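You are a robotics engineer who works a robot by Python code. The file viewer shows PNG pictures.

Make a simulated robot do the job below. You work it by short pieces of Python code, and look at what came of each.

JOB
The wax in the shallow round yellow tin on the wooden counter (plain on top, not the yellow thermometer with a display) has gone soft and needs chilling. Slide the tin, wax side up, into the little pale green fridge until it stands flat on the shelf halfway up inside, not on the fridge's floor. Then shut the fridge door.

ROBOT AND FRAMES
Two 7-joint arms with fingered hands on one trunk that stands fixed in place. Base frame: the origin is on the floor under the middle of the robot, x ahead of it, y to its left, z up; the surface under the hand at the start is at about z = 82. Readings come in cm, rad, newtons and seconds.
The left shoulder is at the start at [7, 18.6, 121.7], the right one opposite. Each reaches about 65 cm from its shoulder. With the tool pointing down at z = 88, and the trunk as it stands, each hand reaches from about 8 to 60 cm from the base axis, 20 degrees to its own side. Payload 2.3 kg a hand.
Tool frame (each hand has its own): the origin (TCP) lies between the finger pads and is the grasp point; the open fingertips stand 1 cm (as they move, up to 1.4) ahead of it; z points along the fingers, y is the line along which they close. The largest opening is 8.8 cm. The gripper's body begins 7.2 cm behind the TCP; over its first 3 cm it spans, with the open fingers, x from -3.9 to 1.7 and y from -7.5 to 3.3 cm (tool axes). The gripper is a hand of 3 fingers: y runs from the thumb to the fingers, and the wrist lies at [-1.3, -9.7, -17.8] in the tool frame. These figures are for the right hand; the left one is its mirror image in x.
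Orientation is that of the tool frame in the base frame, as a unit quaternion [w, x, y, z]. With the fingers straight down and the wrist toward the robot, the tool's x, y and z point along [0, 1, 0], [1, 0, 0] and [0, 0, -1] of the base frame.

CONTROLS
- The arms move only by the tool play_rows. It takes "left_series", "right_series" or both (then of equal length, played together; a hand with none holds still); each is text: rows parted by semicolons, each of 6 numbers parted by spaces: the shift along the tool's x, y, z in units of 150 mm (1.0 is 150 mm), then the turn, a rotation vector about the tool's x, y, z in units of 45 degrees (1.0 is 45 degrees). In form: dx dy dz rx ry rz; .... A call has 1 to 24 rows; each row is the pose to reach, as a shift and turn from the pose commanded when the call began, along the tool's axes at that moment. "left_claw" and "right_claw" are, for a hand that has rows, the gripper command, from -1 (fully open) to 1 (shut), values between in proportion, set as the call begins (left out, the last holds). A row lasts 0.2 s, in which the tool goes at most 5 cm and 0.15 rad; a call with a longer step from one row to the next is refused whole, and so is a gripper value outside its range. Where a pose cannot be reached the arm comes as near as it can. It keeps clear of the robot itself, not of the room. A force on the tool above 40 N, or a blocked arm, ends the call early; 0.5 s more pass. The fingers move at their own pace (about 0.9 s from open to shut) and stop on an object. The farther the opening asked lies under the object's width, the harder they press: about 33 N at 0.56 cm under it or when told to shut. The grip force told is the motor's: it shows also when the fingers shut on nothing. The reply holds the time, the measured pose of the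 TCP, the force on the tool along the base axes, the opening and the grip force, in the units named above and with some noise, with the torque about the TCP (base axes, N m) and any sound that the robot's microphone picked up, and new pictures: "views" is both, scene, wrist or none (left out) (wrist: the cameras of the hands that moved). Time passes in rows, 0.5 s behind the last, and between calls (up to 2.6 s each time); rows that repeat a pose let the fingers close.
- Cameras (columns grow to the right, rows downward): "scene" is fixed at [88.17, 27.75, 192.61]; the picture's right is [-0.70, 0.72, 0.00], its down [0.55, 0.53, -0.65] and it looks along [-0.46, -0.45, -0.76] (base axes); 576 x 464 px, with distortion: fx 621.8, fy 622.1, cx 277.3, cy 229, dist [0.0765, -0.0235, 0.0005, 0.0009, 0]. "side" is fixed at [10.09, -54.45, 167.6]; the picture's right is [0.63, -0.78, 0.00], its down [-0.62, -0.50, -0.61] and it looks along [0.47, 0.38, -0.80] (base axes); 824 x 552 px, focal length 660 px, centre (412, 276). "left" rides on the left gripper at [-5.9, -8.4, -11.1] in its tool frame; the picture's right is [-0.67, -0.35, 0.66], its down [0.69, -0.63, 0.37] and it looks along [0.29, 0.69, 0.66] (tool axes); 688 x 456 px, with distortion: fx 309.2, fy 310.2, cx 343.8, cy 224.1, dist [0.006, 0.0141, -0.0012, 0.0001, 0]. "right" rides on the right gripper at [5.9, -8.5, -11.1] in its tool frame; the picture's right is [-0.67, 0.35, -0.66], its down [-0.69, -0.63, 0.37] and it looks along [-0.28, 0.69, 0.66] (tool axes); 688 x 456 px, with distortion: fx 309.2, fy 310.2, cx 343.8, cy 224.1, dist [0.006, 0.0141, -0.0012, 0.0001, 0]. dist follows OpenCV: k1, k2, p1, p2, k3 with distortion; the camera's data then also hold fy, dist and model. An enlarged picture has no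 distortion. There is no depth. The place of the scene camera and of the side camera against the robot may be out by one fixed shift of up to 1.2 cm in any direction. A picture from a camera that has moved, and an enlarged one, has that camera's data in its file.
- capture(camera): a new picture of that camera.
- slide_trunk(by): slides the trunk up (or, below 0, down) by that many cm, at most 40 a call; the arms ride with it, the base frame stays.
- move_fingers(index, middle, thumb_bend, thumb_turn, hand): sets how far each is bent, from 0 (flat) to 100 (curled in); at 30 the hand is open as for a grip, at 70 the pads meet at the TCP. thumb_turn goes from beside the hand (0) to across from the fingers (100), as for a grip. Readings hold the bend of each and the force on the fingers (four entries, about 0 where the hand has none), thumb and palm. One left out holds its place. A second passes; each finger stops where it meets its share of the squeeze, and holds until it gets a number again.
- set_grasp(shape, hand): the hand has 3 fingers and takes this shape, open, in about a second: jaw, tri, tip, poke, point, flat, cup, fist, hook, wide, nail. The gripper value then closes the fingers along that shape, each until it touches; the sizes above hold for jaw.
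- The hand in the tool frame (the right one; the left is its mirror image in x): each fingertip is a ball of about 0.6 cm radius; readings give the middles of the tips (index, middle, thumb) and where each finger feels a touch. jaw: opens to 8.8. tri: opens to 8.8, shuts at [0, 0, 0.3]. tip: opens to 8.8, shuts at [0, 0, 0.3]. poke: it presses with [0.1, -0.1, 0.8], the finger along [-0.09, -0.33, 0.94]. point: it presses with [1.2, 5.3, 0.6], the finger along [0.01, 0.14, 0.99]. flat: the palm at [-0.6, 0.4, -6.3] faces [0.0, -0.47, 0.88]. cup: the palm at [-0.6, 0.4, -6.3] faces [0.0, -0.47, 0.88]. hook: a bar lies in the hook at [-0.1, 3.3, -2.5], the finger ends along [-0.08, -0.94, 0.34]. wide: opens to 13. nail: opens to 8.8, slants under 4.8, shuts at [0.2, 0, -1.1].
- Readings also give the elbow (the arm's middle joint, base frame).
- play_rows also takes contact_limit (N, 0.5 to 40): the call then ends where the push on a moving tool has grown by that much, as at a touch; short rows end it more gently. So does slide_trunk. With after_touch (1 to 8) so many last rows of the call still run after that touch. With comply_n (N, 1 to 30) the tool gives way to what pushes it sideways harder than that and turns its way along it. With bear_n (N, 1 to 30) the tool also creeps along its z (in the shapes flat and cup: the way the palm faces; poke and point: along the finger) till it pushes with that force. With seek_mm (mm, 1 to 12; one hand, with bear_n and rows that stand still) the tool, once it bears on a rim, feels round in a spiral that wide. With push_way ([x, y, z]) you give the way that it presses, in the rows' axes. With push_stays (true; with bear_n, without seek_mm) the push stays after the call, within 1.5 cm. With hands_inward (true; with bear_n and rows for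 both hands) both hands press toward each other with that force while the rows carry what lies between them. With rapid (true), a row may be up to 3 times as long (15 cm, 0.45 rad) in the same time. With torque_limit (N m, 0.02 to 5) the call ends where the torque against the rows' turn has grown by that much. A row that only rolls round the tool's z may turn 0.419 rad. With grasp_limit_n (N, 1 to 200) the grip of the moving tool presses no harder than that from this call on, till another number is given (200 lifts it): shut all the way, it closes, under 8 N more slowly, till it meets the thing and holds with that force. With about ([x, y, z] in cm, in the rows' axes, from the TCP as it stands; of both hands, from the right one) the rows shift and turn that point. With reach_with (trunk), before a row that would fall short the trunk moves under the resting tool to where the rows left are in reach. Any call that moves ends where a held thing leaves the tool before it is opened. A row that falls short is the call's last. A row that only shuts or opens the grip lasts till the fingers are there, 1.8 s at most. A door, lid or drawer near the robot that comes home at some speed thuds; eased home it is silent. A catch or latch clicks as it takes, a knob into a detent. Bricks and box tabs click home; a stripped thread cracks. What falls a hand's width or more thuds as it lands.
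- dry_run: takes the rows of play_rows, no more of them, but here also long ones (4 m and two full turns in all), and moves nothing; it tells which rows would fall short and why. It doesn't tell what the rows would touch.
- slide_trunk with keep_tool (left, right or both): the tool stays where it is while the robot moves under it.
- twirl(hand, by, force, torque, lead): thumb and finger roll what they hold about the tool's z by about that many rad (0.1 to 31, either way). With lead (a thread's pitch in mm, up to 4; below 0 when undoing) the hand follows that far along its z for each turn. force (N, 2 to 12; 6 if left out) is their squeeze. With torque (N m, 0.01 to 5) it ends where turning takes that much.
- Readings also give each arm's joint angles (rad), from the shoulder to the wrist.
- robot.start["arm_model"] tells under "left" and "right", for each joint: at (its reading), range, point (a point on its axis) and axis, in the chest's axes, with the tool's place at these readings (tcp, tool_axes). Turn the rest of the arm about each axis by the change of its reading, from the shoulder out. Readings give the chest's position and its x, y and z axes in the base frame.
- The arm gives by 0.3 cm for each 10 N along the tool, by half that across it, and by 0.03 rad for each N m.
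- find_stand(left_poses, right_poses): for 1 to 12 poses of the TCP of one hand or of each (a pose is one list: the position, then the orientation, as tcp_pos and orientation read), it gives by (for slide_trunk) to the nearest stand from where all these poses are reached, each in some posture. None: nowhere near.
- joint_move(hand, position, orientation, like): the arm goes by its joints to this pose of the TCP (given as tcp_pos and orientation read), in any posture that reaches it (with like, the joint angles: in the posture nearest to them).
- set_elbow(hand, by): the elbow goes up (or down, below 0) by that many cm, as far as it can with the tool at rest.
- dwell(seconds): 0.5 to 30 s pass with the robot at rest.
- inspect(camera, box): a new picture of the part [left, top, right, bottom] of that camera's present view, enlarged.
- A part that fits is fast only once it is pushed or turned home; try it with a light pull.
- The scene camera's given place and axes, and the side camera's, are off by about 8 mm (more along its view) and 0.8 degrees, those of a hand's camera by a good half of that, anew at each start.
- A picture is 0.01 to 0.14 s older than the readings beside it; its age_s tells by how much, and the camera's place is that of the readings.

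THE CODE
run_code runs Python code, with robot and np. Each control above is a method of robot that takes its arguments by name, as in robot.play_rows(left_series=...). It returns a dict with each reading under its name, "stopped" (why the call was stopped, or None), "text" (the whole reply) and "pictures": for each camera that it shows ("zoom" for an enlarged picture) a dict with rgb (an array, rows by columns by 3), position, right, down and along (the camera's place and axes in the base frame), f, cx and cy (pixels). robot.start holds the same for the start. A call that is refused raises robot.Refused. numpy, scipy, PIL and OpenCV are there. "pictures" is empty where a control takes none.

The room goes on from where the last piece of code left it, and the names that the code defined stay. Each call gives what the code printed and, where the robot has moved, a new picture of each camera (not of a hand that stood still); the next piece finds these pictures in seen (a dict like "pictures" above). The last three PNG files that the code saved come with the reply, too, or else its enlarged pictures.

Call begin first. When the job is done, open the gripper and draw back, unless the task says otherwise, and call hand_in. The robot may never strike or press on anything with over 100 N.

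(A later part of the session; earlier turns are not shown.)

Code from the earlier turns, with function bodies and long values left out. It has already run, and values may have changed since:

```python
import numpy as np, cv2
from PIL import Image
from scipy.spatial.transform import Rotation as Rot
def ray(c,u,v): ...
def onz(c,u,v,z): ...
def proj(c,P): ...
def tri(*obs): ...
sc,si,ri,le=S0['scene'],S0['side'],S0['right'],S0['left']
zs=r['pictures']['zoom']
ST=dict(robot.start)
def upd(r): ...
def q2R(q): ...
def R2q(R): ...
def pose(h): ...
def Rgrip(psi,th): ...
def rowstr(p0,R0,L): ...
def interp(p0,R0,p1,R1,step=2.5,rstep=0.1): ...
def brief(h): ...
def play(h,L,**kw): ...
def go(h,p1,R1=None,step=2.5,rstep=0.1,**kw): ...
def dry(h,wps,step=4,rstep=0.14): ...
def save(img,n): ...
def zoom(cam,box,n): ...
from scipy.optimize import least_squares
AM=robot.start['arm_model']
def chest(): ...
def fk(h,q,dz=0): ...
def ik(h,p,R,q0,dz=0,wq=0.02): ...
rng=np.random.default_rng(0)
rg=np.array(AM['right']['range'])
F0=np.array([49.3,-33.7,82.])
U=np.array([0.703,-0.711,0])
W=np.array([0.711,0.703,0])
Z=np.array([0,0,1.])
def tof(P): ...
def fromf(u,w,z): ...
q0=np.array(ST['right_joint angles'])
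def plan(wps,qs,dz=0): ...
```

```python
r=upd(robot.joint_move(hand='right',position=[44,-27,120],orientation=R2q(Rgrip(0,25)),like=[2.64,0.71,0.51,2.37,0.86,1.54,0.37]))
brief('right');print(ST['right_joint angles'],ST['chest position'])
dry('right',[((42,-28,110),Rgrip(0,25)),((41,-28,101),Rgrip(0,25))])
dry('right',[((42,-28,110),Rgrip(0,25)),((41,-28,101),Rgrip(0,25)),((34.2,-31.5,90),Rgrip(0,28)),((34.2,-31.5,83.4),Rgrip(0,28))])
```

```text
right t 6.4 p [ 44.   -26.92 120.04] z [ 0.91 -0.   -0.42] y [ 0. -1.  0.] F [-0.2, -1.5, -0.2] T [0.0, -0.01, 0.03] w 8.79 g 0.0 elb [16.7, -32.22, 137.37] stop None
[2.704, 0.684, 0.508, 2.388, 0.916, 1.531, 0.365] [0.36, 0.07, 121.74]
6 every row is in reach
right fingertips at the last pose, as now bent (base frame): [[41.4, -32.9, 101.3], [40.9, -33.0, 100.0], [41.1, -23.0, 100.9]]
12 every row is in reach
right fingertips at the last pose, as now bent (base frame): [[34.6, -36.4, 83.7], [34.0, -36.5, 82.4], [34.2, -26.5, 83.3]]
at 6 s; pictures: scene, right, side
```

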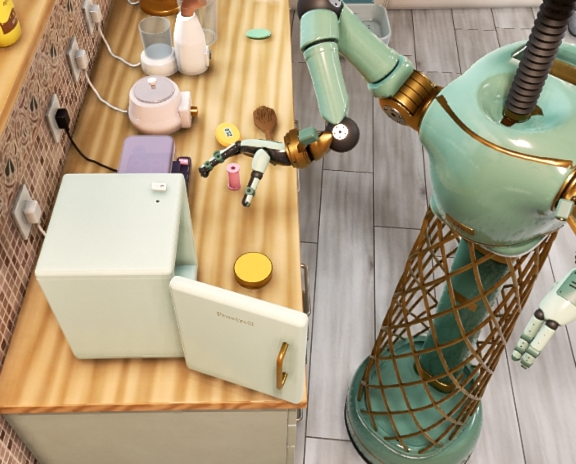

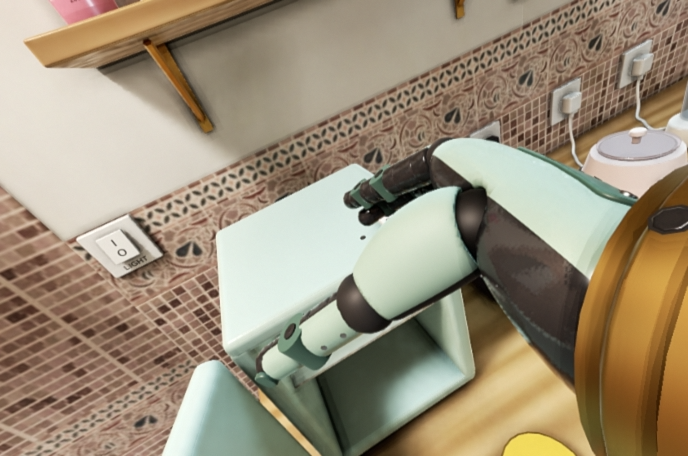

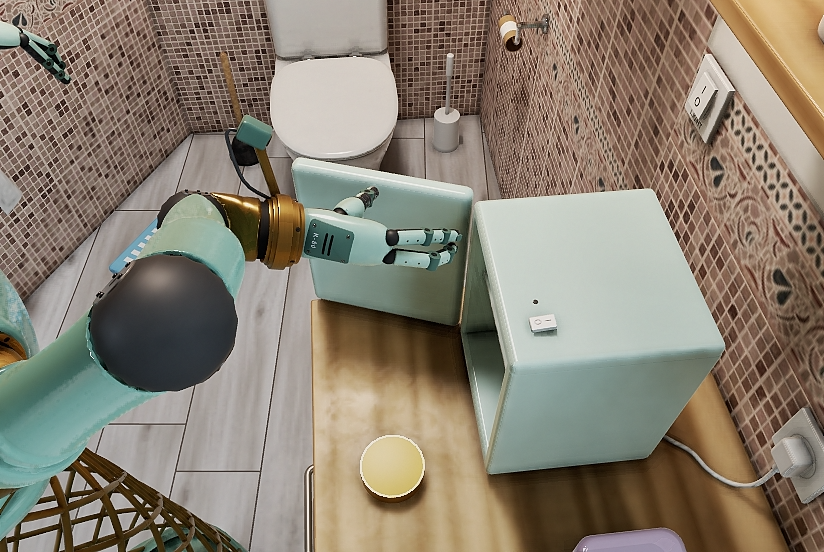

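```python
V=[seen['right']]
go('right',(42,-27.5,110),Rgrip(0,25))
V.append(robot.capture(camera='right')['pictures']['right']);save(V[-1]['rgb'],'a')
go('right',(41,-27.5,101),Rgrip(0,25))
print(ST['right_joint angles'])
```

```text
["right joints allow a turn about the tool's z of: [5.411, -1.222]"]
right t 7.8 p [ 41.98 -27.51 109.88] z [ 0.91 -0.   -0.43] y [-0. -1. -0.] F [0.3, 0.8, 0.7] T [-0.01, 0.04, -0.01] w 8.79 g 0.0 elb [22.75, -31.44, 132.98] stop None
["right joints allow a turn about the tool's z of: [4.189, -1.571]"]
right t 9.1 p [ 41.18 -27.63 100.97] z [ 0.91 -0.   -0.43] y [-0. -1. -0.] F [-0.6, -0.7, 0.1] T [0.01, -0.02, 0.03] w 8.79 g 0.1 elb [27.02, -29.22, 125.31] stop None
[1.847, 0.52, 0.354, 2.297, 0.412, 1.812, 1.012]
at 9 s; pictures: scene, right, side, a.png
```

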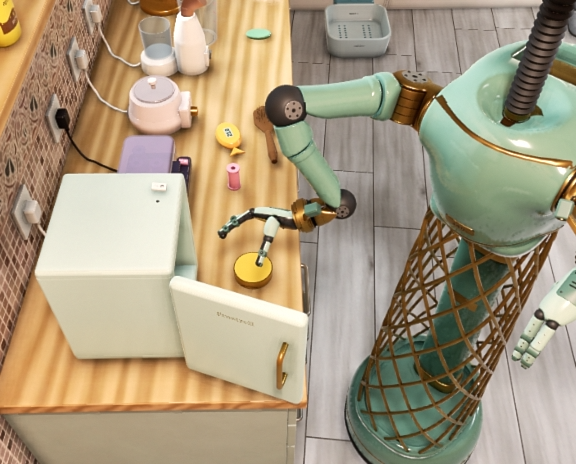

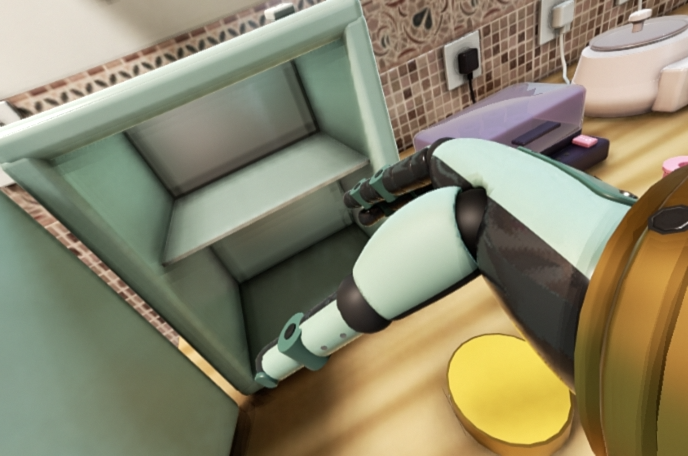

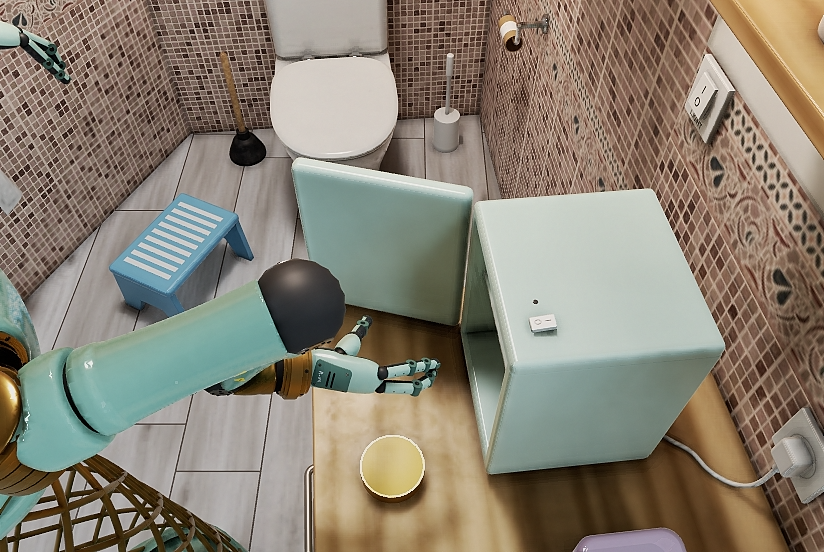

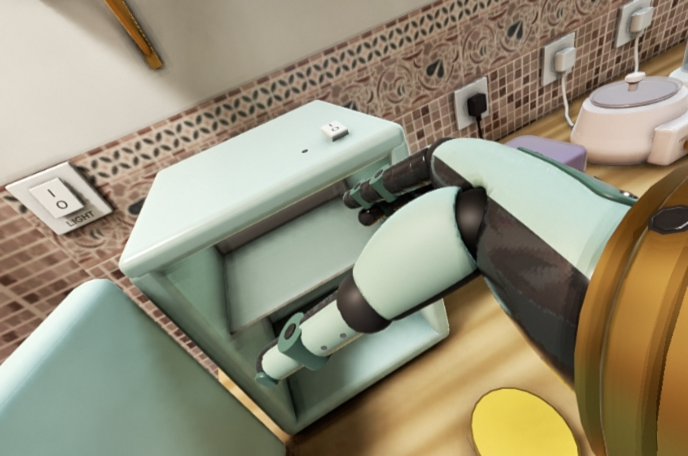

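```python
V.append(seen['right'])
zA=zoom('right',[100,40,400,300],'a')
zB=zoom('right',[420,320,600,456],'b')
def up(c,box,k=3):
    im=Image.fromarray(c['rgb']).crop(box);return np.array(im.resize((im.width*k,im.height*k),Image.BICUBIC))
save(up(V[1],(110,80,470,456),2),'c')
for n,obs in dict(shelfFL=((V[2],163,264),(V[1],231,333),(ri,293,129)),shelfFL2=((V[2],163,264),(V[1],231,333),(le,523,29)),shelfBL=((V[2],175,198),(V[1],223,256)),
   sw=((V[1],304.5,151),(V[0],363,238),(si,535,301.5),(sc,157.5,201)),sw2=((V[1],304.5,151),(V[0],363,238),(ri,368.5,167)),sw3=((si,535,301.5),(sc,157.5,201))).items():
    p,e=tri(*obs);print(n,p,tof(p),e)
```

```text
shelfFL [ 55.82 -28.22 101.35] [  0.69   8.49 101.35] [0.41 0.41 0.28]
shelfFL2 [ 57.71 -28.88  99.94] [ 2.48  9.37 99.94] [0.38 0.34 0.69]
shelfBL [ 67.27 -38.89 100.47] [ 16.32   9.13 100.47] [0.09 0.09]
sw [ 49.24 -39.58 111.78] [  4.14  -4.17 111.78] [0.18 0.31 0.52 0.12]
sw2 [ 48.69 -38.53 112.39] [  3.    -3.83 112.39] [0.1  0.47 0.41]
sw3 [ 49.07 -39.67 111.36] [  4.08  -4.36 111.36] [0.19 0.19]
at 9 s; pictures: a.png, b.png, c.png
```

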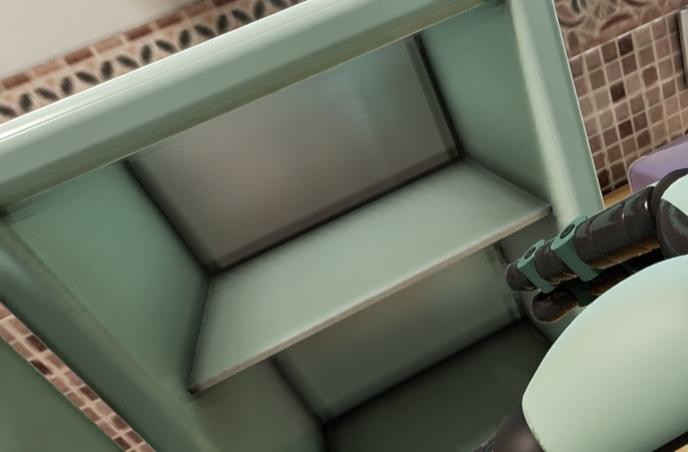

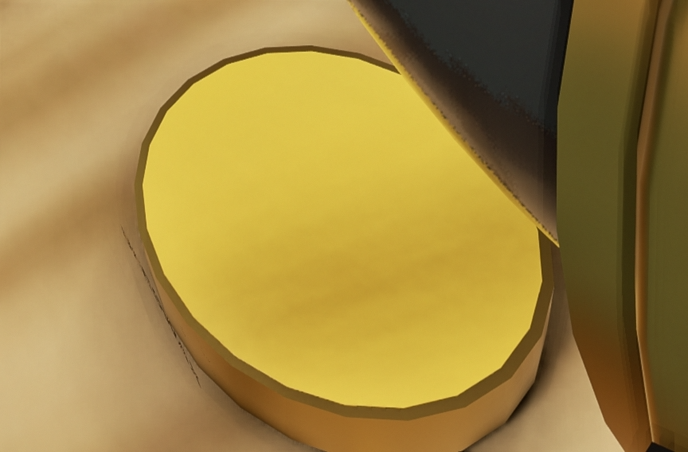

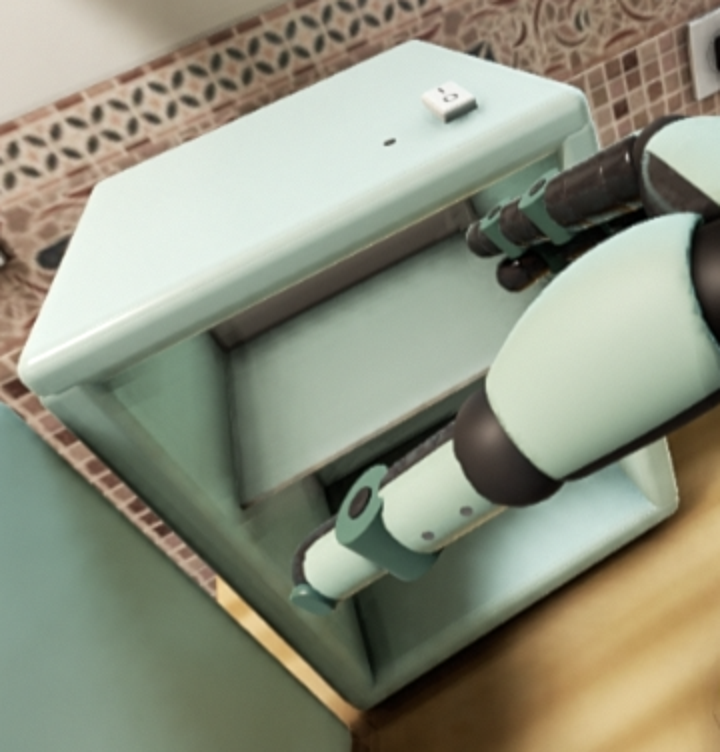

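```python
go('right',(40,-27.5,93),Rgrip(0,25))
V.append(robot.capture(camera='right')['pictures']['right'])
zC=zoom('right',[0,0,400,265],'a')
zD=zoom('right',[200,120,688,443],'b')
print(ST['right_joint angles'])
```

```text
["right joints allow a turn about the tool's z of: [2.269, -4.538]"]
right t 10.2 p [ 39.93 -27.53  93.14] z [ 0.91  0.   -0.42] y [-0. -1. -0.] F [-0.8, -0.1, 0.1] T [0.02, 0.0, 0.03] w 8.79 g 0.1 elb [27.88, -27.52, 117.63] stop None
[1.485, 0.433, 0.37, 2.019, 0.33, 1.827, 1.143]
at 10 s; pictures: scene, right, side, a.png, b.png
```

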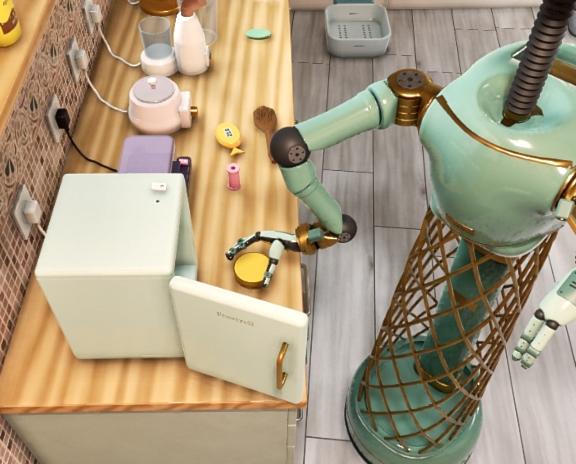

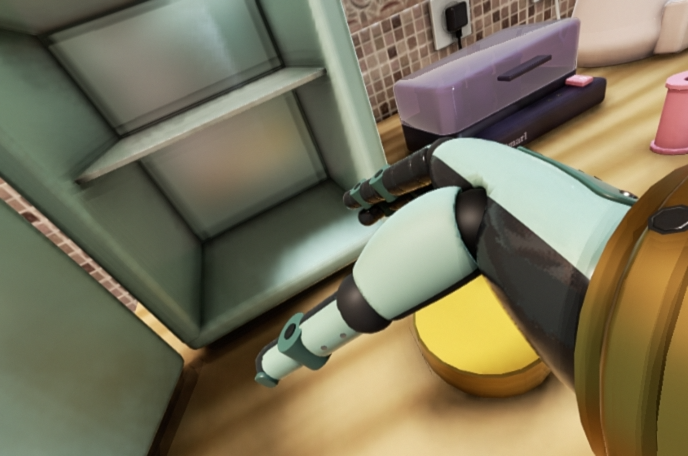

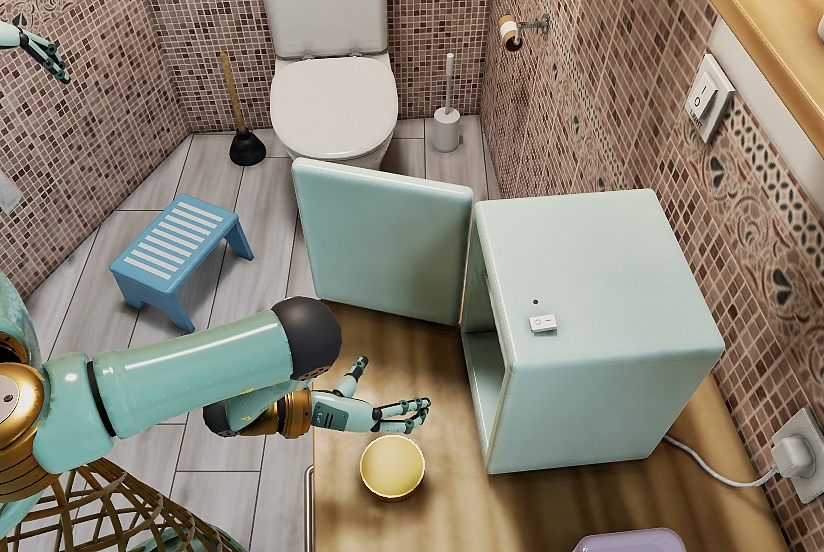

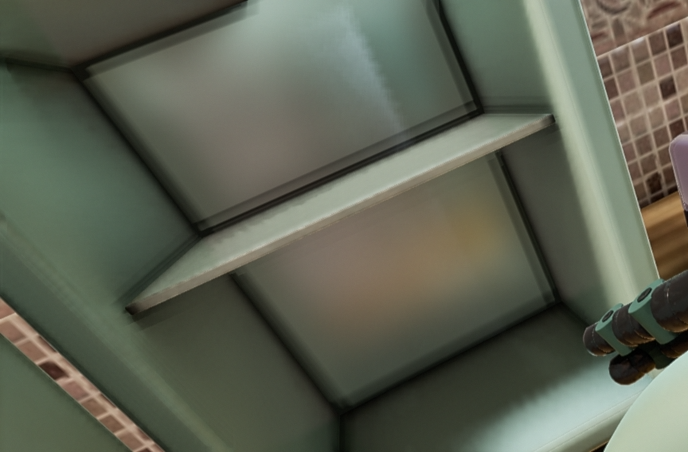

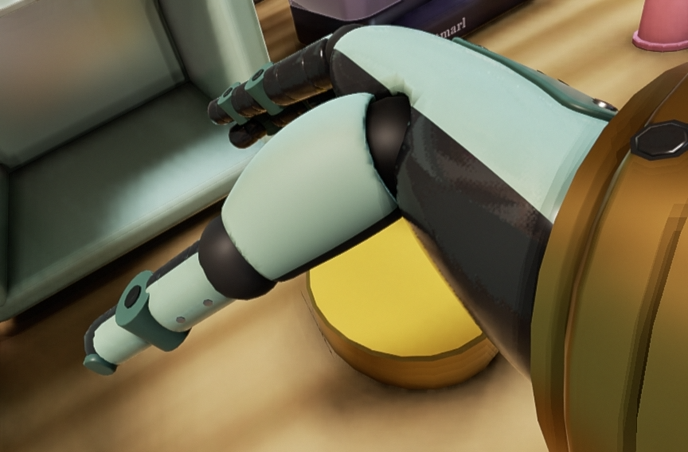

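```python
zsi=dict(si);zsi.update(f=3035.8,cx=467.2,cy=-570.4)
def adj(c,e):
    c=dict(c);A=np.stack([c['right'],c['down'],c['along']],1)
    B=A@Rot.from_rotvec(np.radians(e[3:])).as_matrix()
    c['position']=c['position']+A@e[:3];c['right'],c['down'],c['along']=B.T;return c
# fridge params: x0,y0,yaw,hw,ushelf,uback,zshelf,zfloor,zceil ; tin: x,y,ztop,r,zbot ; led xyz
names='x0 y0 yaw hw us ub zs zf zc tx ty tz tr tb lx ly lz'.split()
x0=np.array([49.3,-33.7,-45.3,9.3,1.5,17,100.3,84,109,34.2,-31.5,84.4,4.2,82,49,-39.5,111.3])
def fp(x,k):
    a=np.radians(x[2]);u=np.array([np.cos(a),np.sin(a),0]);w=np.array([-np.sin(a),np.cos(a),0])
    if k=='led': return x[14:17]
    zz={'s':x[6],'f':x[7],'c':x[8]}[k[0]];uu={'F':x[4] if k[0]=='s' else 0,'B':x[5]}[k[1]];ww={'L':1,'R':-1}[k[2]]*x[3]
    return np.array([x[0],x[1],zz])+uu*u+ww*w
OB=[(zA,'r','sFL',190,388,1),(zA,'r','sFR',550,206,1),(zA,'r','sBL',213,274,1),(zA,'r','sBR',466,158,1),(zA,'r','fBL',324,422,1),(zA,'r','fBR',528,318,1),(zA,'r','cFL',5,212,3),(zA,'r','cFR',508,0,3),
(zC,'r','sFL',127,307,1),(zC,'r','sFR',553,114,1),(zC,'r','sBL',200,236,1),(zC,'r','sBR',483,113,1),(zC,'r','cBL',76,71,1),(zC,'r','fBL',340,412,1),(zC,'r','fBR',560,304,1),
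(V[1],'r','sFL',231,332,1),(V[1],'r','sBL',225,254,1),(V[1],'r','led',304.5,151,.5),(V[1],'r','cFL',163,272,2),(V[1],'r','fFL',296,422,2),(V[3],'r','fFL',200,335,3),(V[0],'r','led',363,238,.5),
(ri,'r','sFL',293,129,1),(ri,'r','led',368.5,167,.5),(le,'l','sFL',521.3,29.5,1),(le,'l','fFL',552,122,2),(si,'i','led',535.3,301.5,.5),(sc,'c','led',157.5,201,.5)]
RIM=[(zB,'r',11,[(135,190),(145,140),(162,105),(190,78),(225,57),(265,47),(305,46),(350,53),(553,280),(545,325),(530,362),(500,392),(460,410),(405,420),(345,417),(290,399),(240,372),(190,325),(155,268),(140,230)]),
(zD,'r',11,[(306,280),(312,303),(335,330),(370,353),(410,361),(445,356),(480,341)]),(zD,'r',13,[(335,350),(370,376),(415,389),(455,383),(490,362)]),
(zsi,'i',11,[(228,305),(380,160),(526,300),(370,448),(265,205),(490,205),(480,408),(270,408)]),(zsi,'i',13,[(370,475)]),
(zs,'c',11,[(123,215),(275,91),(422,205),(275,331),(165,125),(385,125),(380,297),(165,298)]),(zs,'c',13,[(280,378)]),
(ri,'r',11,[(149.5,266),(180,237.5),(209.5,262),(180,291)])]
def res(X):
    x=X[:17];E=dict(zip('rlic',X[17:].reshape(4,6)));o=[]
    for c,k,n,u,v,s in OB: o+=list((proj(adj(c,E[k]),fp(x,n))[0]-[u,v])/c['f']*310/(1.5*s))
    for c,k,iz,pts in RIM:
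        cc=adj(c,E[k])
        for u,v in pts: o.append((np.linalg.norm(onz(cc,u,v,x[iz])[:2]-x[9:11])-x[12])/0.12)
    for k in 'rl': o+=list(E[k][:3]/0.3)+list(E[k][3:]/0.3)
    for k in 'ic': o+=list(E[k][:3]/0.8)+list(E[k][3:]/0.5)
    return np.array(o)
s=least_squares(res,np.r_[x0,np.zeros(24)],loss='soft_l1')
cov=np.linalg.inv(s.jac.T@s.jac)
for n,a,b in zip(names,s.x,np.sqrt(np.diag(cov))): print(n,'%.2f +- %.2f'%(a,b))
print(s.x[17:].reshape(4,6));print(s.fun[:2*len(OB)]);print(s.fun[2*len(OB):-24])
XB=s.x.copy();EC=dict(zip('rlic',XB[17:].reshape(4,6)))
```

```text
x0 49.51 +- 0.32
y0 -33.80 +- 0.33
yaw -45.72 +- 0.50
hw 9.37 +- 0.08
us 1.79 +- 0.29
ub 15.79 +- 0.38
zs 99.63 +- 0.38
zf 85.18 +- 0.46
zc 108.89 +- 0.39
tx 34.25 +- 0.26
ty -31.60 +- 0.26
tz 84.84 +- 0.49
tr 4.16 +- 0.04
tb 82.69 +- 0.50
lx 49.26 +- 0.28
ly -39.21 +- 0.26
lz 111.33 +- 0.40
[[ 0.    0.82 -0.37  0.08  0.47 -0.27]
 [ 0.18 -0.06 -0.17  0.08  0.11  0.07]
 [ 0.04 -0.11  0.89  0.25 -0.01  0.16]
 [ 0.04  0.11  0.78 -0.04  0.09 -0.14]]
[-1.21 -0.02 -0.16  0.15 -0.37  0.62 -0.78 -0.41 -0.7   0.63 -1.2  -0.82 -0.77  0.36 -0.66 -0.01 -0.14 -0.07 -0.1  -0.01  2.5   0.07  0.74 -0.05  0.58 -0.81
  1.34  0.73  0.94 -0.89 -0.06  0.2  -0.87  0.94  0.1  -0.2   0.75  0.6   0.72 -0.85  0.55 -1.44 -0.24 -0.28 -0.19  0.28 -0.82 -0.02  0.49 -0.31 -0.52  0.66
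  0.16  0.19 -0.01  0.46]
[-0.16 -0.4  -0.04 -0.18  0.09 -0.12 -0.46 -0.75 -0.26 -0.15  0.4   0.45  0.11 -0.05  0.12  0.02  0.15 -0.14 -0.51 -0.21  0.56  0.41 -0.57 -0.08 -0.37 -1.07
 -0.97  0.15 -0.15  0.01 -0.61 -0.67 -0.09 -0.16  0.1   0.09  0.85  0.49  0.44  0.3   0.19  0.08 -0.06 -0.13 -0.08  1.    0.85  0.76  0.32  0.55  0.7   0.15
 -0.78 -0.16]
at 10 s; pictures: none, as the robot has not moved
```

```python
F0=np.array([XB[0],XB[1],82.]);a=np.radians(XB[2]);U=np.array([np.cos(a),np.sin(a),0]);W=np.array([-np.sin(a),np.cos(a),0])
TIN=XB[9:11].copy()
go('right',(35.5,-31,92),Rgrip(0,25))
r=upd(robot.set_grasp(shape='wide',hand='right'));print(ST['right_width'],ST['right_fingertips'],ST['right_bend'])
def claw(h,v,n=3,**kw):
    r=upd(robot.play_rows(**{h+'_series':'; '.join(['0 0 0 0 0 0']*n),h+'_claw':v},**kw))
    print('claw',v,'w',ST[h+'_width'],'g',ST[h+'_grasp_force'],'tips',ST[h+'_fingertips'],'bend',ST[h+'_bend'],'ff',ST[h+'_finger forces'],'F',ST[h+'_ft_force'],ST['stopped']);return r
for v in(-0.25,-0.45,-0.65): claw('right',v)
brief('right')
zoom('side',[230,380,470,540],'a');zoom('scene',[200,160,360,300],'b')
```

```text
["right joints allow a turn about the tool's z of: [4.014, -4.887]"]
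right t 11.4 p [ 35.61 -30.95  91.86] z [ 0.91  0.   -0.43] y [ 0. -1.  0.] F [-0.4, -0.6, -0.2] T [-0.01, 0.0, 0.02] w 8.79 g 0.1 elb [26.52, -29.46, 116.45] stop None
12.93 [[0.54, 7.02, -1.13], [-0.85, 7.07, -1.17], [-0.03, -6.93, -1.21]] [13.0, 16.0, 0.0, 100.0]
claw -0.25 w 8.06 g 0.1 tips [[0.52, 4.45, 0.33], [-0.89, 4.72, 0.25], [-0.03, -4.71, 0.2]] bend [33.0, 33.0, 33.0, 98.0] ff [0.0, 0.1, 0.0, 0.1, 0.0, 0.0] F [-0.4, -0.2, -1.0] None
claw -0.45 w 9.14 g 0.3 tips [[0.44, 5.02, 0.15], [-0.79, 5.34, 0.21], [0.11, -5.28, -0.02]] bend [29.0, 28.0, 36.0, 97.0] ff [0.1, 0.0, 0.1, 0.0, 0.0, 0.0] F [-1.1, 0.4, 0.2] None
claw -0.65 w 10.71 g 0.0 tips [[0.5, 5.93, -0.31], [-0.81, 5.95, -0.19], [-0.02, -6.09, -0.41]] bend [24.0, 24.0, 0.0, 100.0] ff [0.1, 0.1, 0.1, 0.1, 0.0, 0.0] F [0.2, -0.3, 0.1] None
right t 16.5 p [ 35.61 -30.94  91.87] z [ 0.91  0.   -0.43] y [ 0. -1.  0.] F [0.2, -0.3, 0.1] T [0.04, 0.0, -0.02] w 10.71 g 0.0 elb [26.52, -29.46, 116.45] stop None
at 17 s; pictures: scene, right, side, a.png, b.png
```

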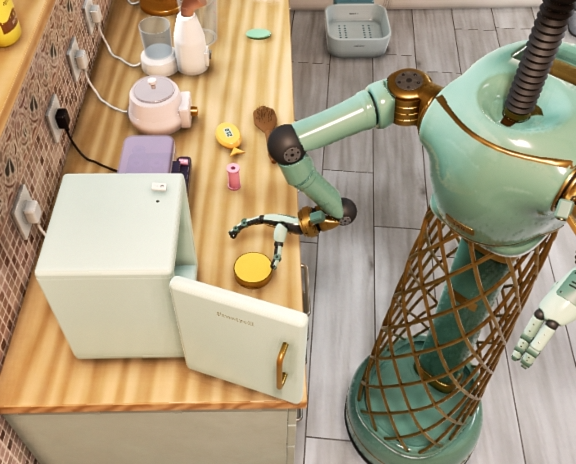

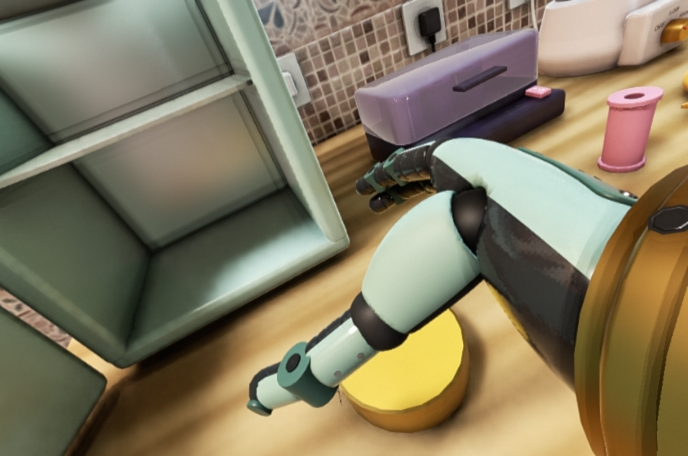

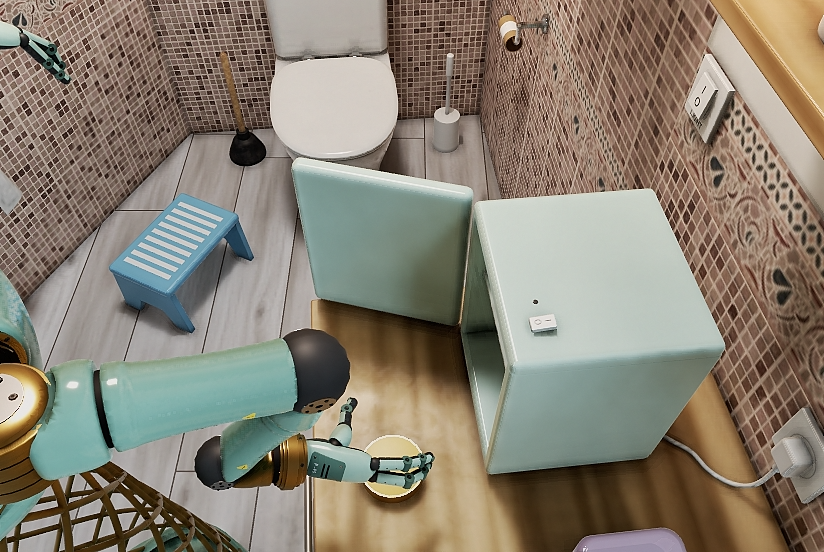

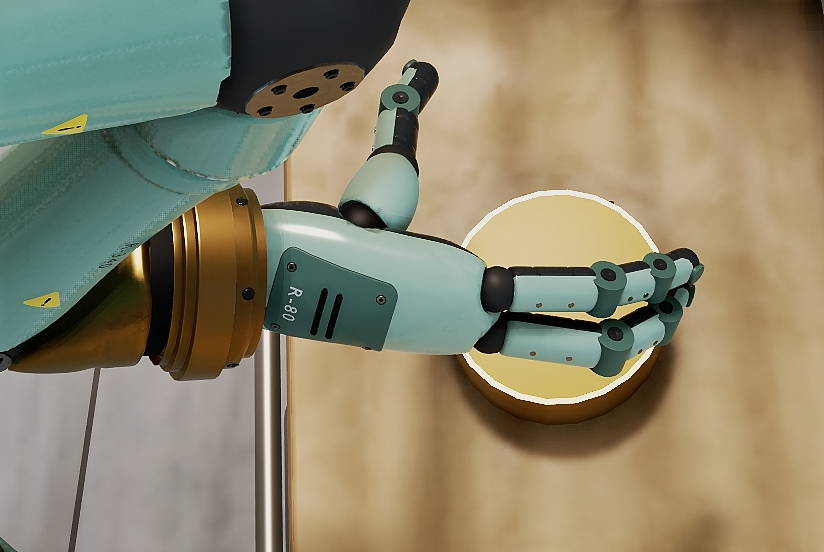

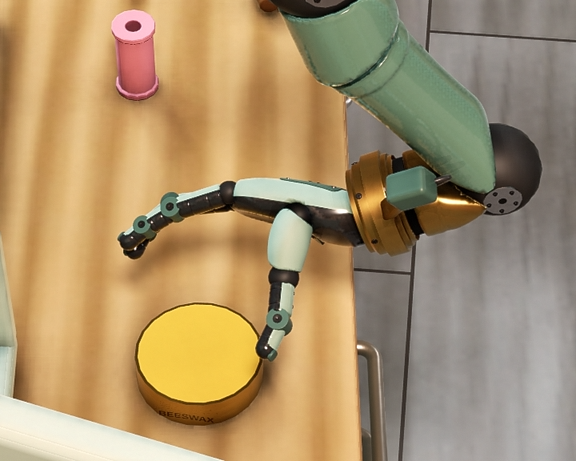

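```python
RG=Rgrip(0,25)
go('right',(TIN[0],TIN[1],87.2),RG,step=1.5)
def tips(h):
    p,R=pose(h);return p+np.array(ST[h+'_fingertips'])@R.T
def overlay(c,k,pts=(),circ=()):
    im=c['rgb'].copy();cc=adj(c,EC[k])
    for p in proj(cc,np.array(pts)) if len(pts) else []: cv2.circle(im,tuple(int(round(a)) for a in p),3,(255,0,0),-1)
    for (x,y,z,r) in circ:
        t=np.linspace(0,2*np.pi,48);P=proj(cc,np.stack([x+r*np.cos(t),y+r*np.sin(t),z+0*t],1))
        for p in P: cv2.circle(im,tuple(int(round(a)) for a in p),1,(0,0,255),-1)
    return im
def look3(circ=(),boxes=([300,400,470,540],[200,210,310,310],[220,140,560,440])):
    out=[]
    for cam,k,b,n in zip(('side','scene','right'),'icr',boxes,'abc'):
        z=robot.inspect(camera=cam,box=b)['pictures']['zoom'];out.append(z)
        save(overlay(z,k,tips('right'),circ),n)
    return out
Zs=look3([(TIN[0],TIN[1],XB[11],XB[12])])
print(tips('right'))
for z,k in zip(Zs,'icr'): print(proj(adj(z,EC[k]),tips('right')))
```

```text
["right joints allow a turn about the tool's z of: [4.887, -4.887]"]
right t 17.8 p [ 33.95 -31.64  87.41] z [ 0.91  0.   -0.43] y [ 0. -1.  0.] F [-0.2, 1.3, 0.5] T [0.0, -0.01, 0.01] w 10.71 g 0.0 elb [25.14, -28.7, 112.33] stop None
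[[ 33.88 -37.57  87.99]
 [ 33.43 -37.59  86.76]
 [ 33.57 -25.55  87.57]]
[[579.78 344.05]
 [570.71 369.78]
 [282.82 127.75]]
[[193.3  146.04]
 [201.29 157.07]
 [382.57 294.1 ]]
[[313.28  70.5 ]
 [331.63  94.58]
 [176.11 373.86]]
at 18 s; pictures: scene, right, side, a.png, b.png, c.png
```

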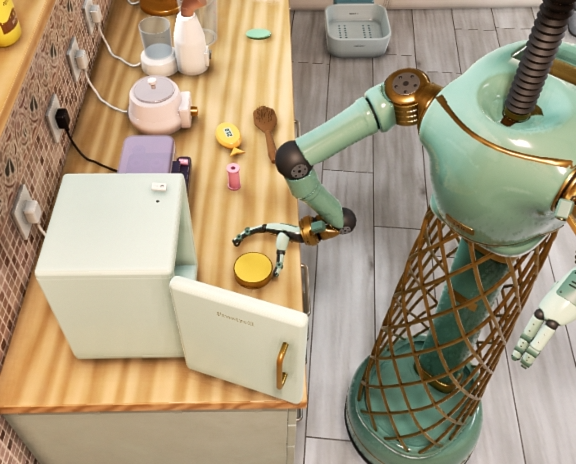

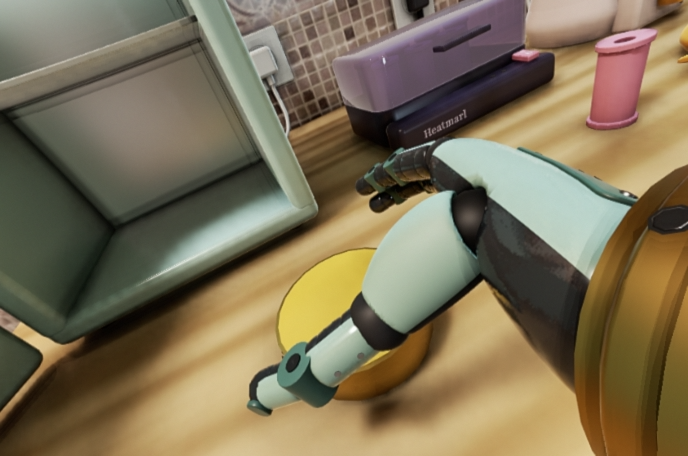

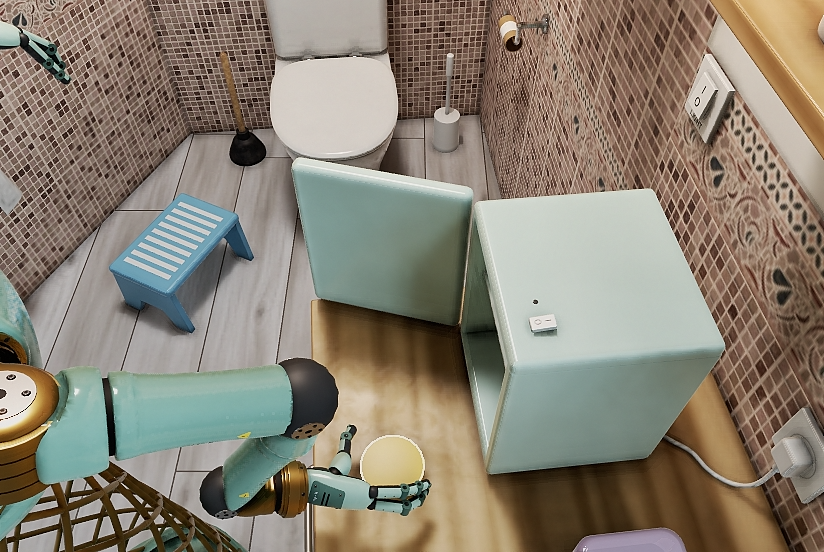

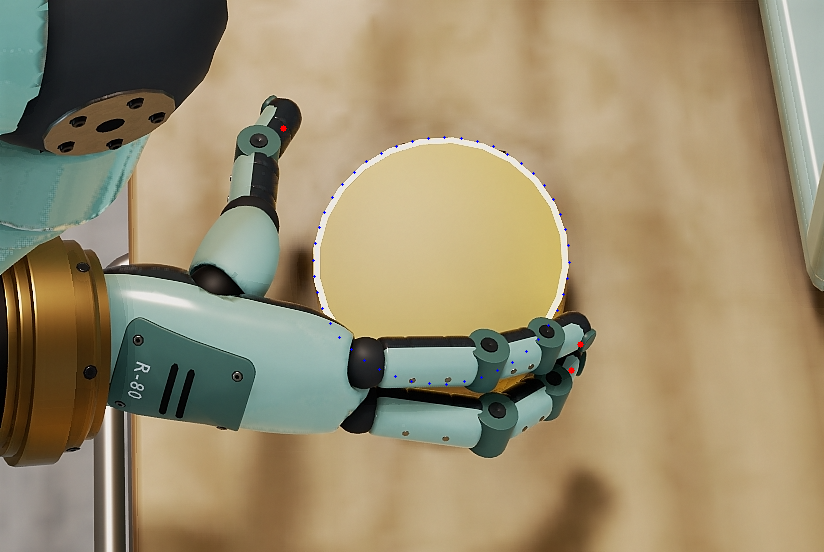

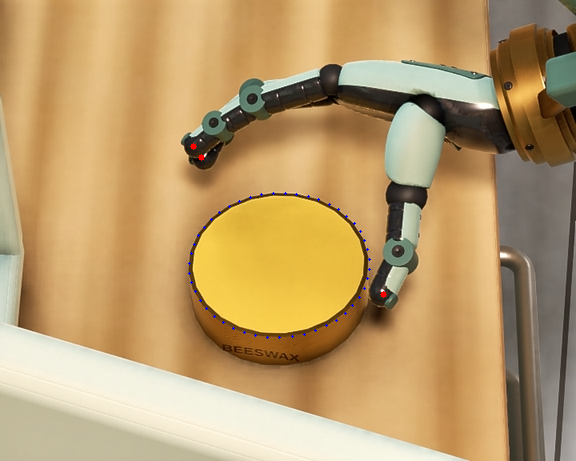

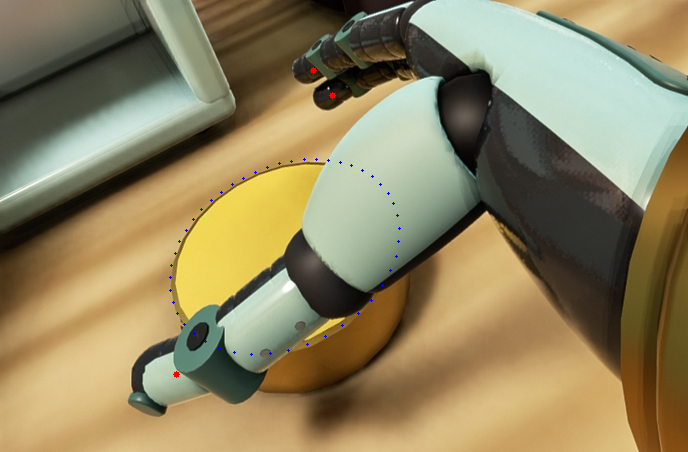

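```python
go('right',(TIN[0]+0.1,TIN[1],85.4),RG,step=1.0,contact_limit=4)
p,_=pose('right')
r=go('right',(TIN[0]+0.1,TIN[1],83.0),RG,step=0.15,contact_limit=2.5)
print(r['text']);print(tips('right'))
Zs=look3([(TIN[0],TIN[1],XB[11],XB[12])])
```

```text
["right joints allow a turn about the tool's z of: [2.094, -4.538]"]
right t 19.0 p [ 34.63 -31.53  85.18] z [ 0.91  0.   -0.43] y [ 0. -1.  0.] F [0.5, -0.4, -0.2] T [-0.01, 0.0, 0.02] w 10.71 g 0.0 elb [25.06, -27.65, 111.15] stop None
["right joints allow a turn about the tool's z of: [1.92, -4.189]"]
right t 22.5 p [ 34.21 -31.53  83.15] z [ 0.91 -0.   -0.42] y [ 0.   -1.    0.01] F [0.1, -0.2, 2.4] T [-0.11, -0.01, 0.02] w 10.75 g 0.1 elb [23.91, -27.57, 108.56] stop None
time_s: 22.5
left_tcp_pos: [31.85, 22.38, 117.74]
left_orientation: [-0.001, 0.707, 0.707, -0.001]
left_ft_force: [0.1, 0.4, -0.5]
left_wrist_torque: [-0.02, 0.01, 0.02]
left_width: 8.77
left_grasp_force: 0.0
left_shape: jaw
left_bend: [30.0, 30.0, 30.0, 97.0]
left_finger forces: [0.0, 0.0, 0.1, 0.0, 0.1, 0.1]
left_fingertips: [[-0.52, 4.87, 0.25], [0.88, 5.09, 0.34], [0.03, -5.03, 0.1]]
left_joint angles: [2.686, 1.325, 1.178, 2.367, 1.691, 1.536, -2.122]
left_elbow: [11.17, 40.21, 128.09]
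right_tcp_pos: [34.21, -31.53, 83.15]
right_orientation: [0.002, 0.842, 0.003, 0.54]
right_ft_force: [0.1, -0.2, 2.4]
right_wrist_torque: [-0.11, -0.01, 0.02]
right_width: 10.75
right_grasp_force: 0.1
right_shape: wide
right_bend: [24.0, 23.0, 0.0, 100.0]
right_finger forces: [0.1, 1.8, 0.0, 0.0, 0.0, 0.0]
right_fingertips: [[0.5, 5.93, -0.31], [-0.77, 6.03, -0.23], [-0.02, -6.09, -0.41]]
right_touch: [-, [-1.06, 6.25, 0.28], -]
right_joint angles: [1.018, 0.421, 0.323, 1.59, 0.187, 1.761, 1.328]
right_elbow: [23.91, -27.57, 108.56]
right joints allow a turn about the tool's z of: [1.92, -4.189]
trunk travel left (down, up): [-77.5, 6.5]
chest position: [0.35, 0.15, 121.76]
chest axes: [[1.0, 0.0, -0.0027], [0.0, 1.0, -0.001], [0.0027, 0.001, 1.0]]
[[ 34.15 -37.46  83.77]
 [ 33.7  -37.57  82.59]
 [ 33.81 -25.44  83.26]]
at 22 s; pictures: scene, right, side, a.png, b.png, c.png
```

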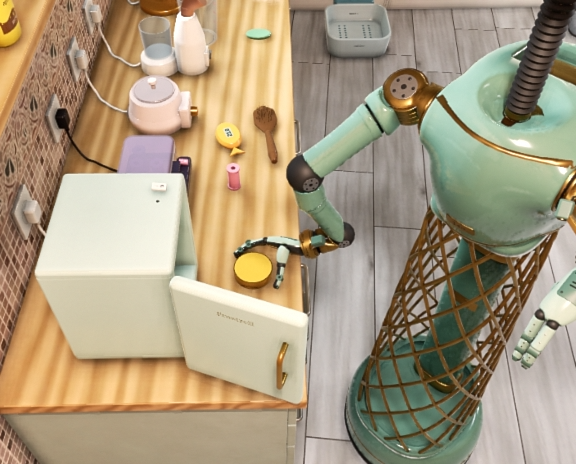

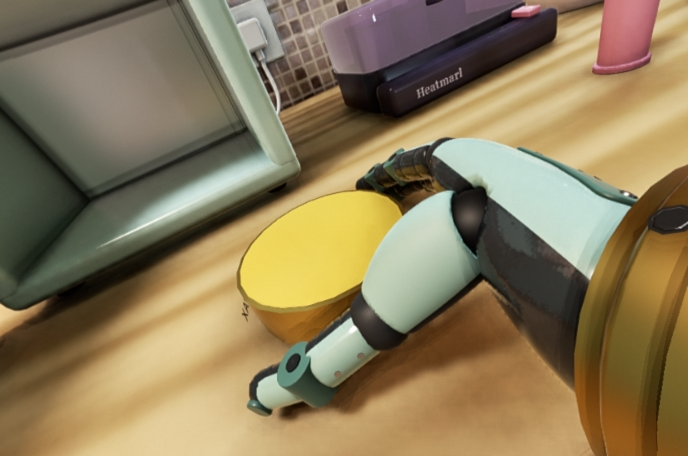

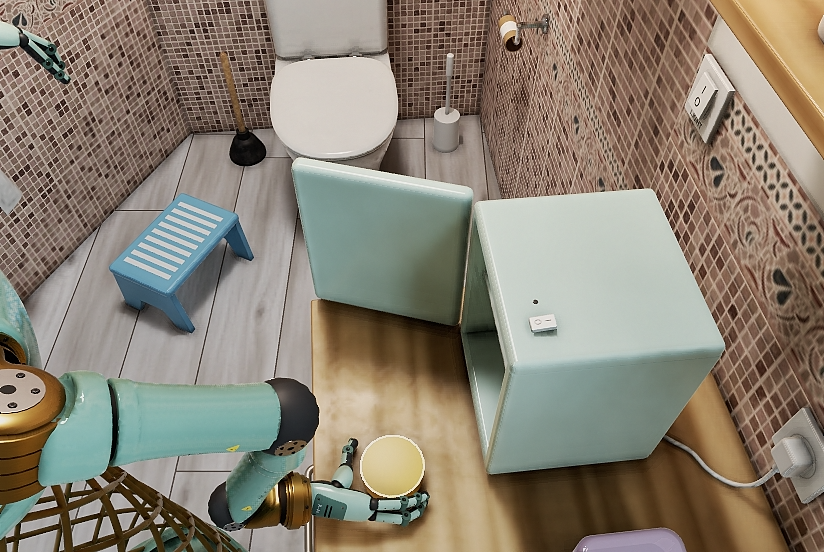

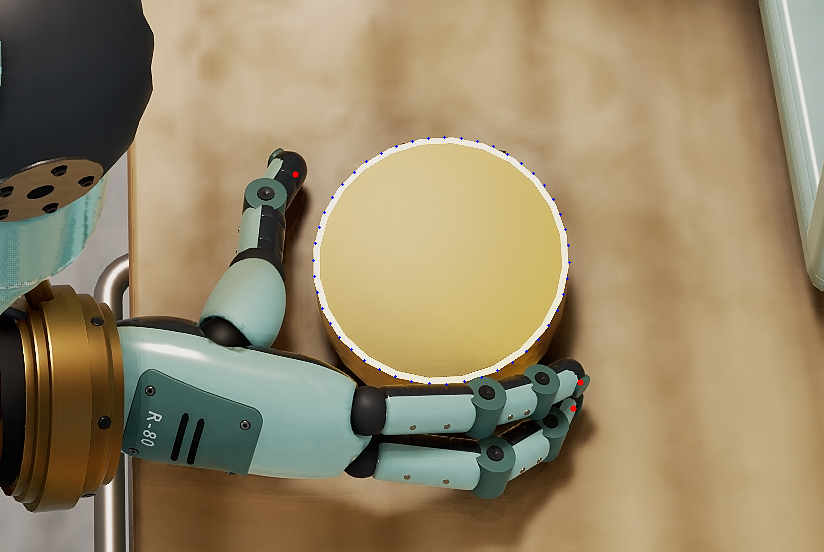

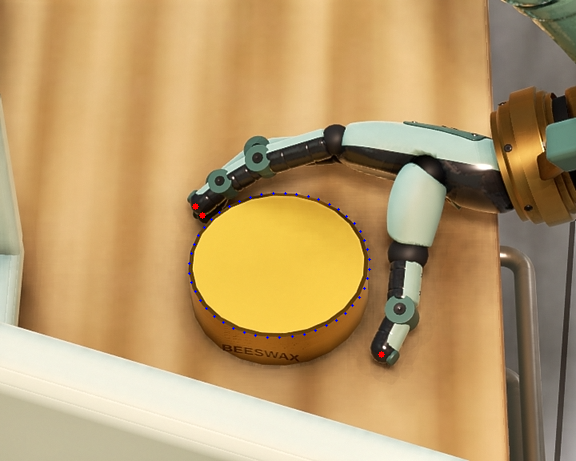

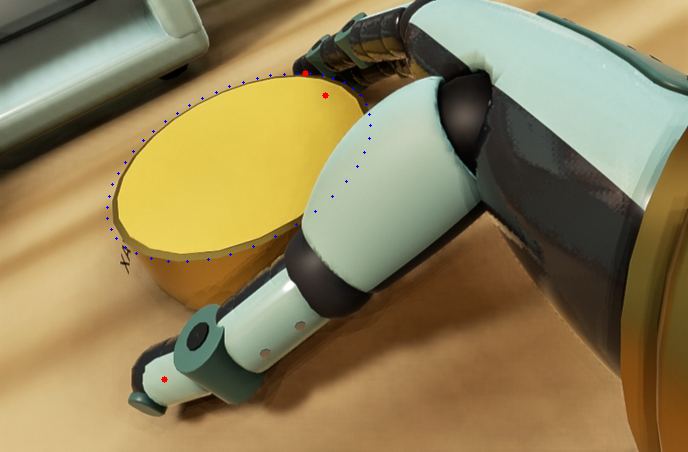

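```python
zE=Zs[2]
go('right',(TIN[0],TIN[1],83.65),RG,step=0.3)
RIM+=[(zE,'r',11,[(112,205),(117,180),(137,150),(168,121),(205,98),(250,81),(290,76),(330,80),(355,92),(118,232),(135,250),(165,260),(210,258),(250,246),(280,231)])]
res0=res
def res2(X): return np.r_[res0(X),(X[13]-82.1)/0.1]
s=least_squares(res2,XB,loss='soft_l1')
cov=np.linalg.inv(s.jac.T@s.jac)
print(', '.join('%s %.2f+-%.2f'%t for t in zip(names,s.x,np.sqrt(np.diag(cov)))))
print(s.x[17:].reshape(4,6));print(s.fun[2*len(OB):-25])
```

```text
["right joints allow a turn about the tool's z of: [1.92, -4.189]"]
right t 23.3 p [ 34.16 -31.7   83.45] z [ 0.91  0.   -0.42] y [ 0. -1.  0.] F [-0.9, 0.0, -0.8] T [0.0, 0.02, -0.03] w 10.8 g 0.0 elb [23.9, -27.61, 109.53] stop None
x0 49.61+-0.25, y0 -33.87+-0.25, yaw -45.58+-0.49, hw 9.38+-0.08, us 1.82+-0.28, ub 15.84+-0.38, zs 99.32+-0.16, zf 84.89+-0.29, zc 108.60+-0.18, tx 34.41+-0.15, ty -31.80+-0.14, tz 84.37+-0.14, tr 4.17+-0.02, tb 82.13+-0.10, lx 49.45+-0.15, ly -39.39+-0.14, lz 110.97+-0.16
[[ 0.11  1.06 -0.07  0.19  0.31 -0.33]
 [ 0.23  0.01 -0.13  0.03  0.12  0.11]
 [ 0.17 -0.02  1.02  0.17  0.07  0.13]
 [-0.03  0.21  0.76 -0.11  0.02 -0.15]]
[-0.18 -0.4  -0.01 -0.12  0.19  0.01 -0.31 -0.58 -0.04  0.07  0.62  0.66  0.31  0.12  0.26  0.12  0.22 -0.12 -0.52 -0.23  0.62  0.45 -0.51  0.04 -0.19 -0.85
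 -0.71  0.07 -0.32 -0.14 -0.7  -0.62 -0.02 -0.14  0.15  0.16  0.89  0.53  0.49  0.38  0.06  0.12 -0.13 -0.06  0.03  0.98  0.84  0.89  0.4   0.21  0.99  0.31
 -0.89 -0.07 -0.61 -0.05 -0.07  0.24  0.46  0.23 -0.86 -0.71 -0.22 -0.51 -0.13  0.06 -0.03 -0.3  -0.67]
at 23 s; pictures: scene, right, side
```

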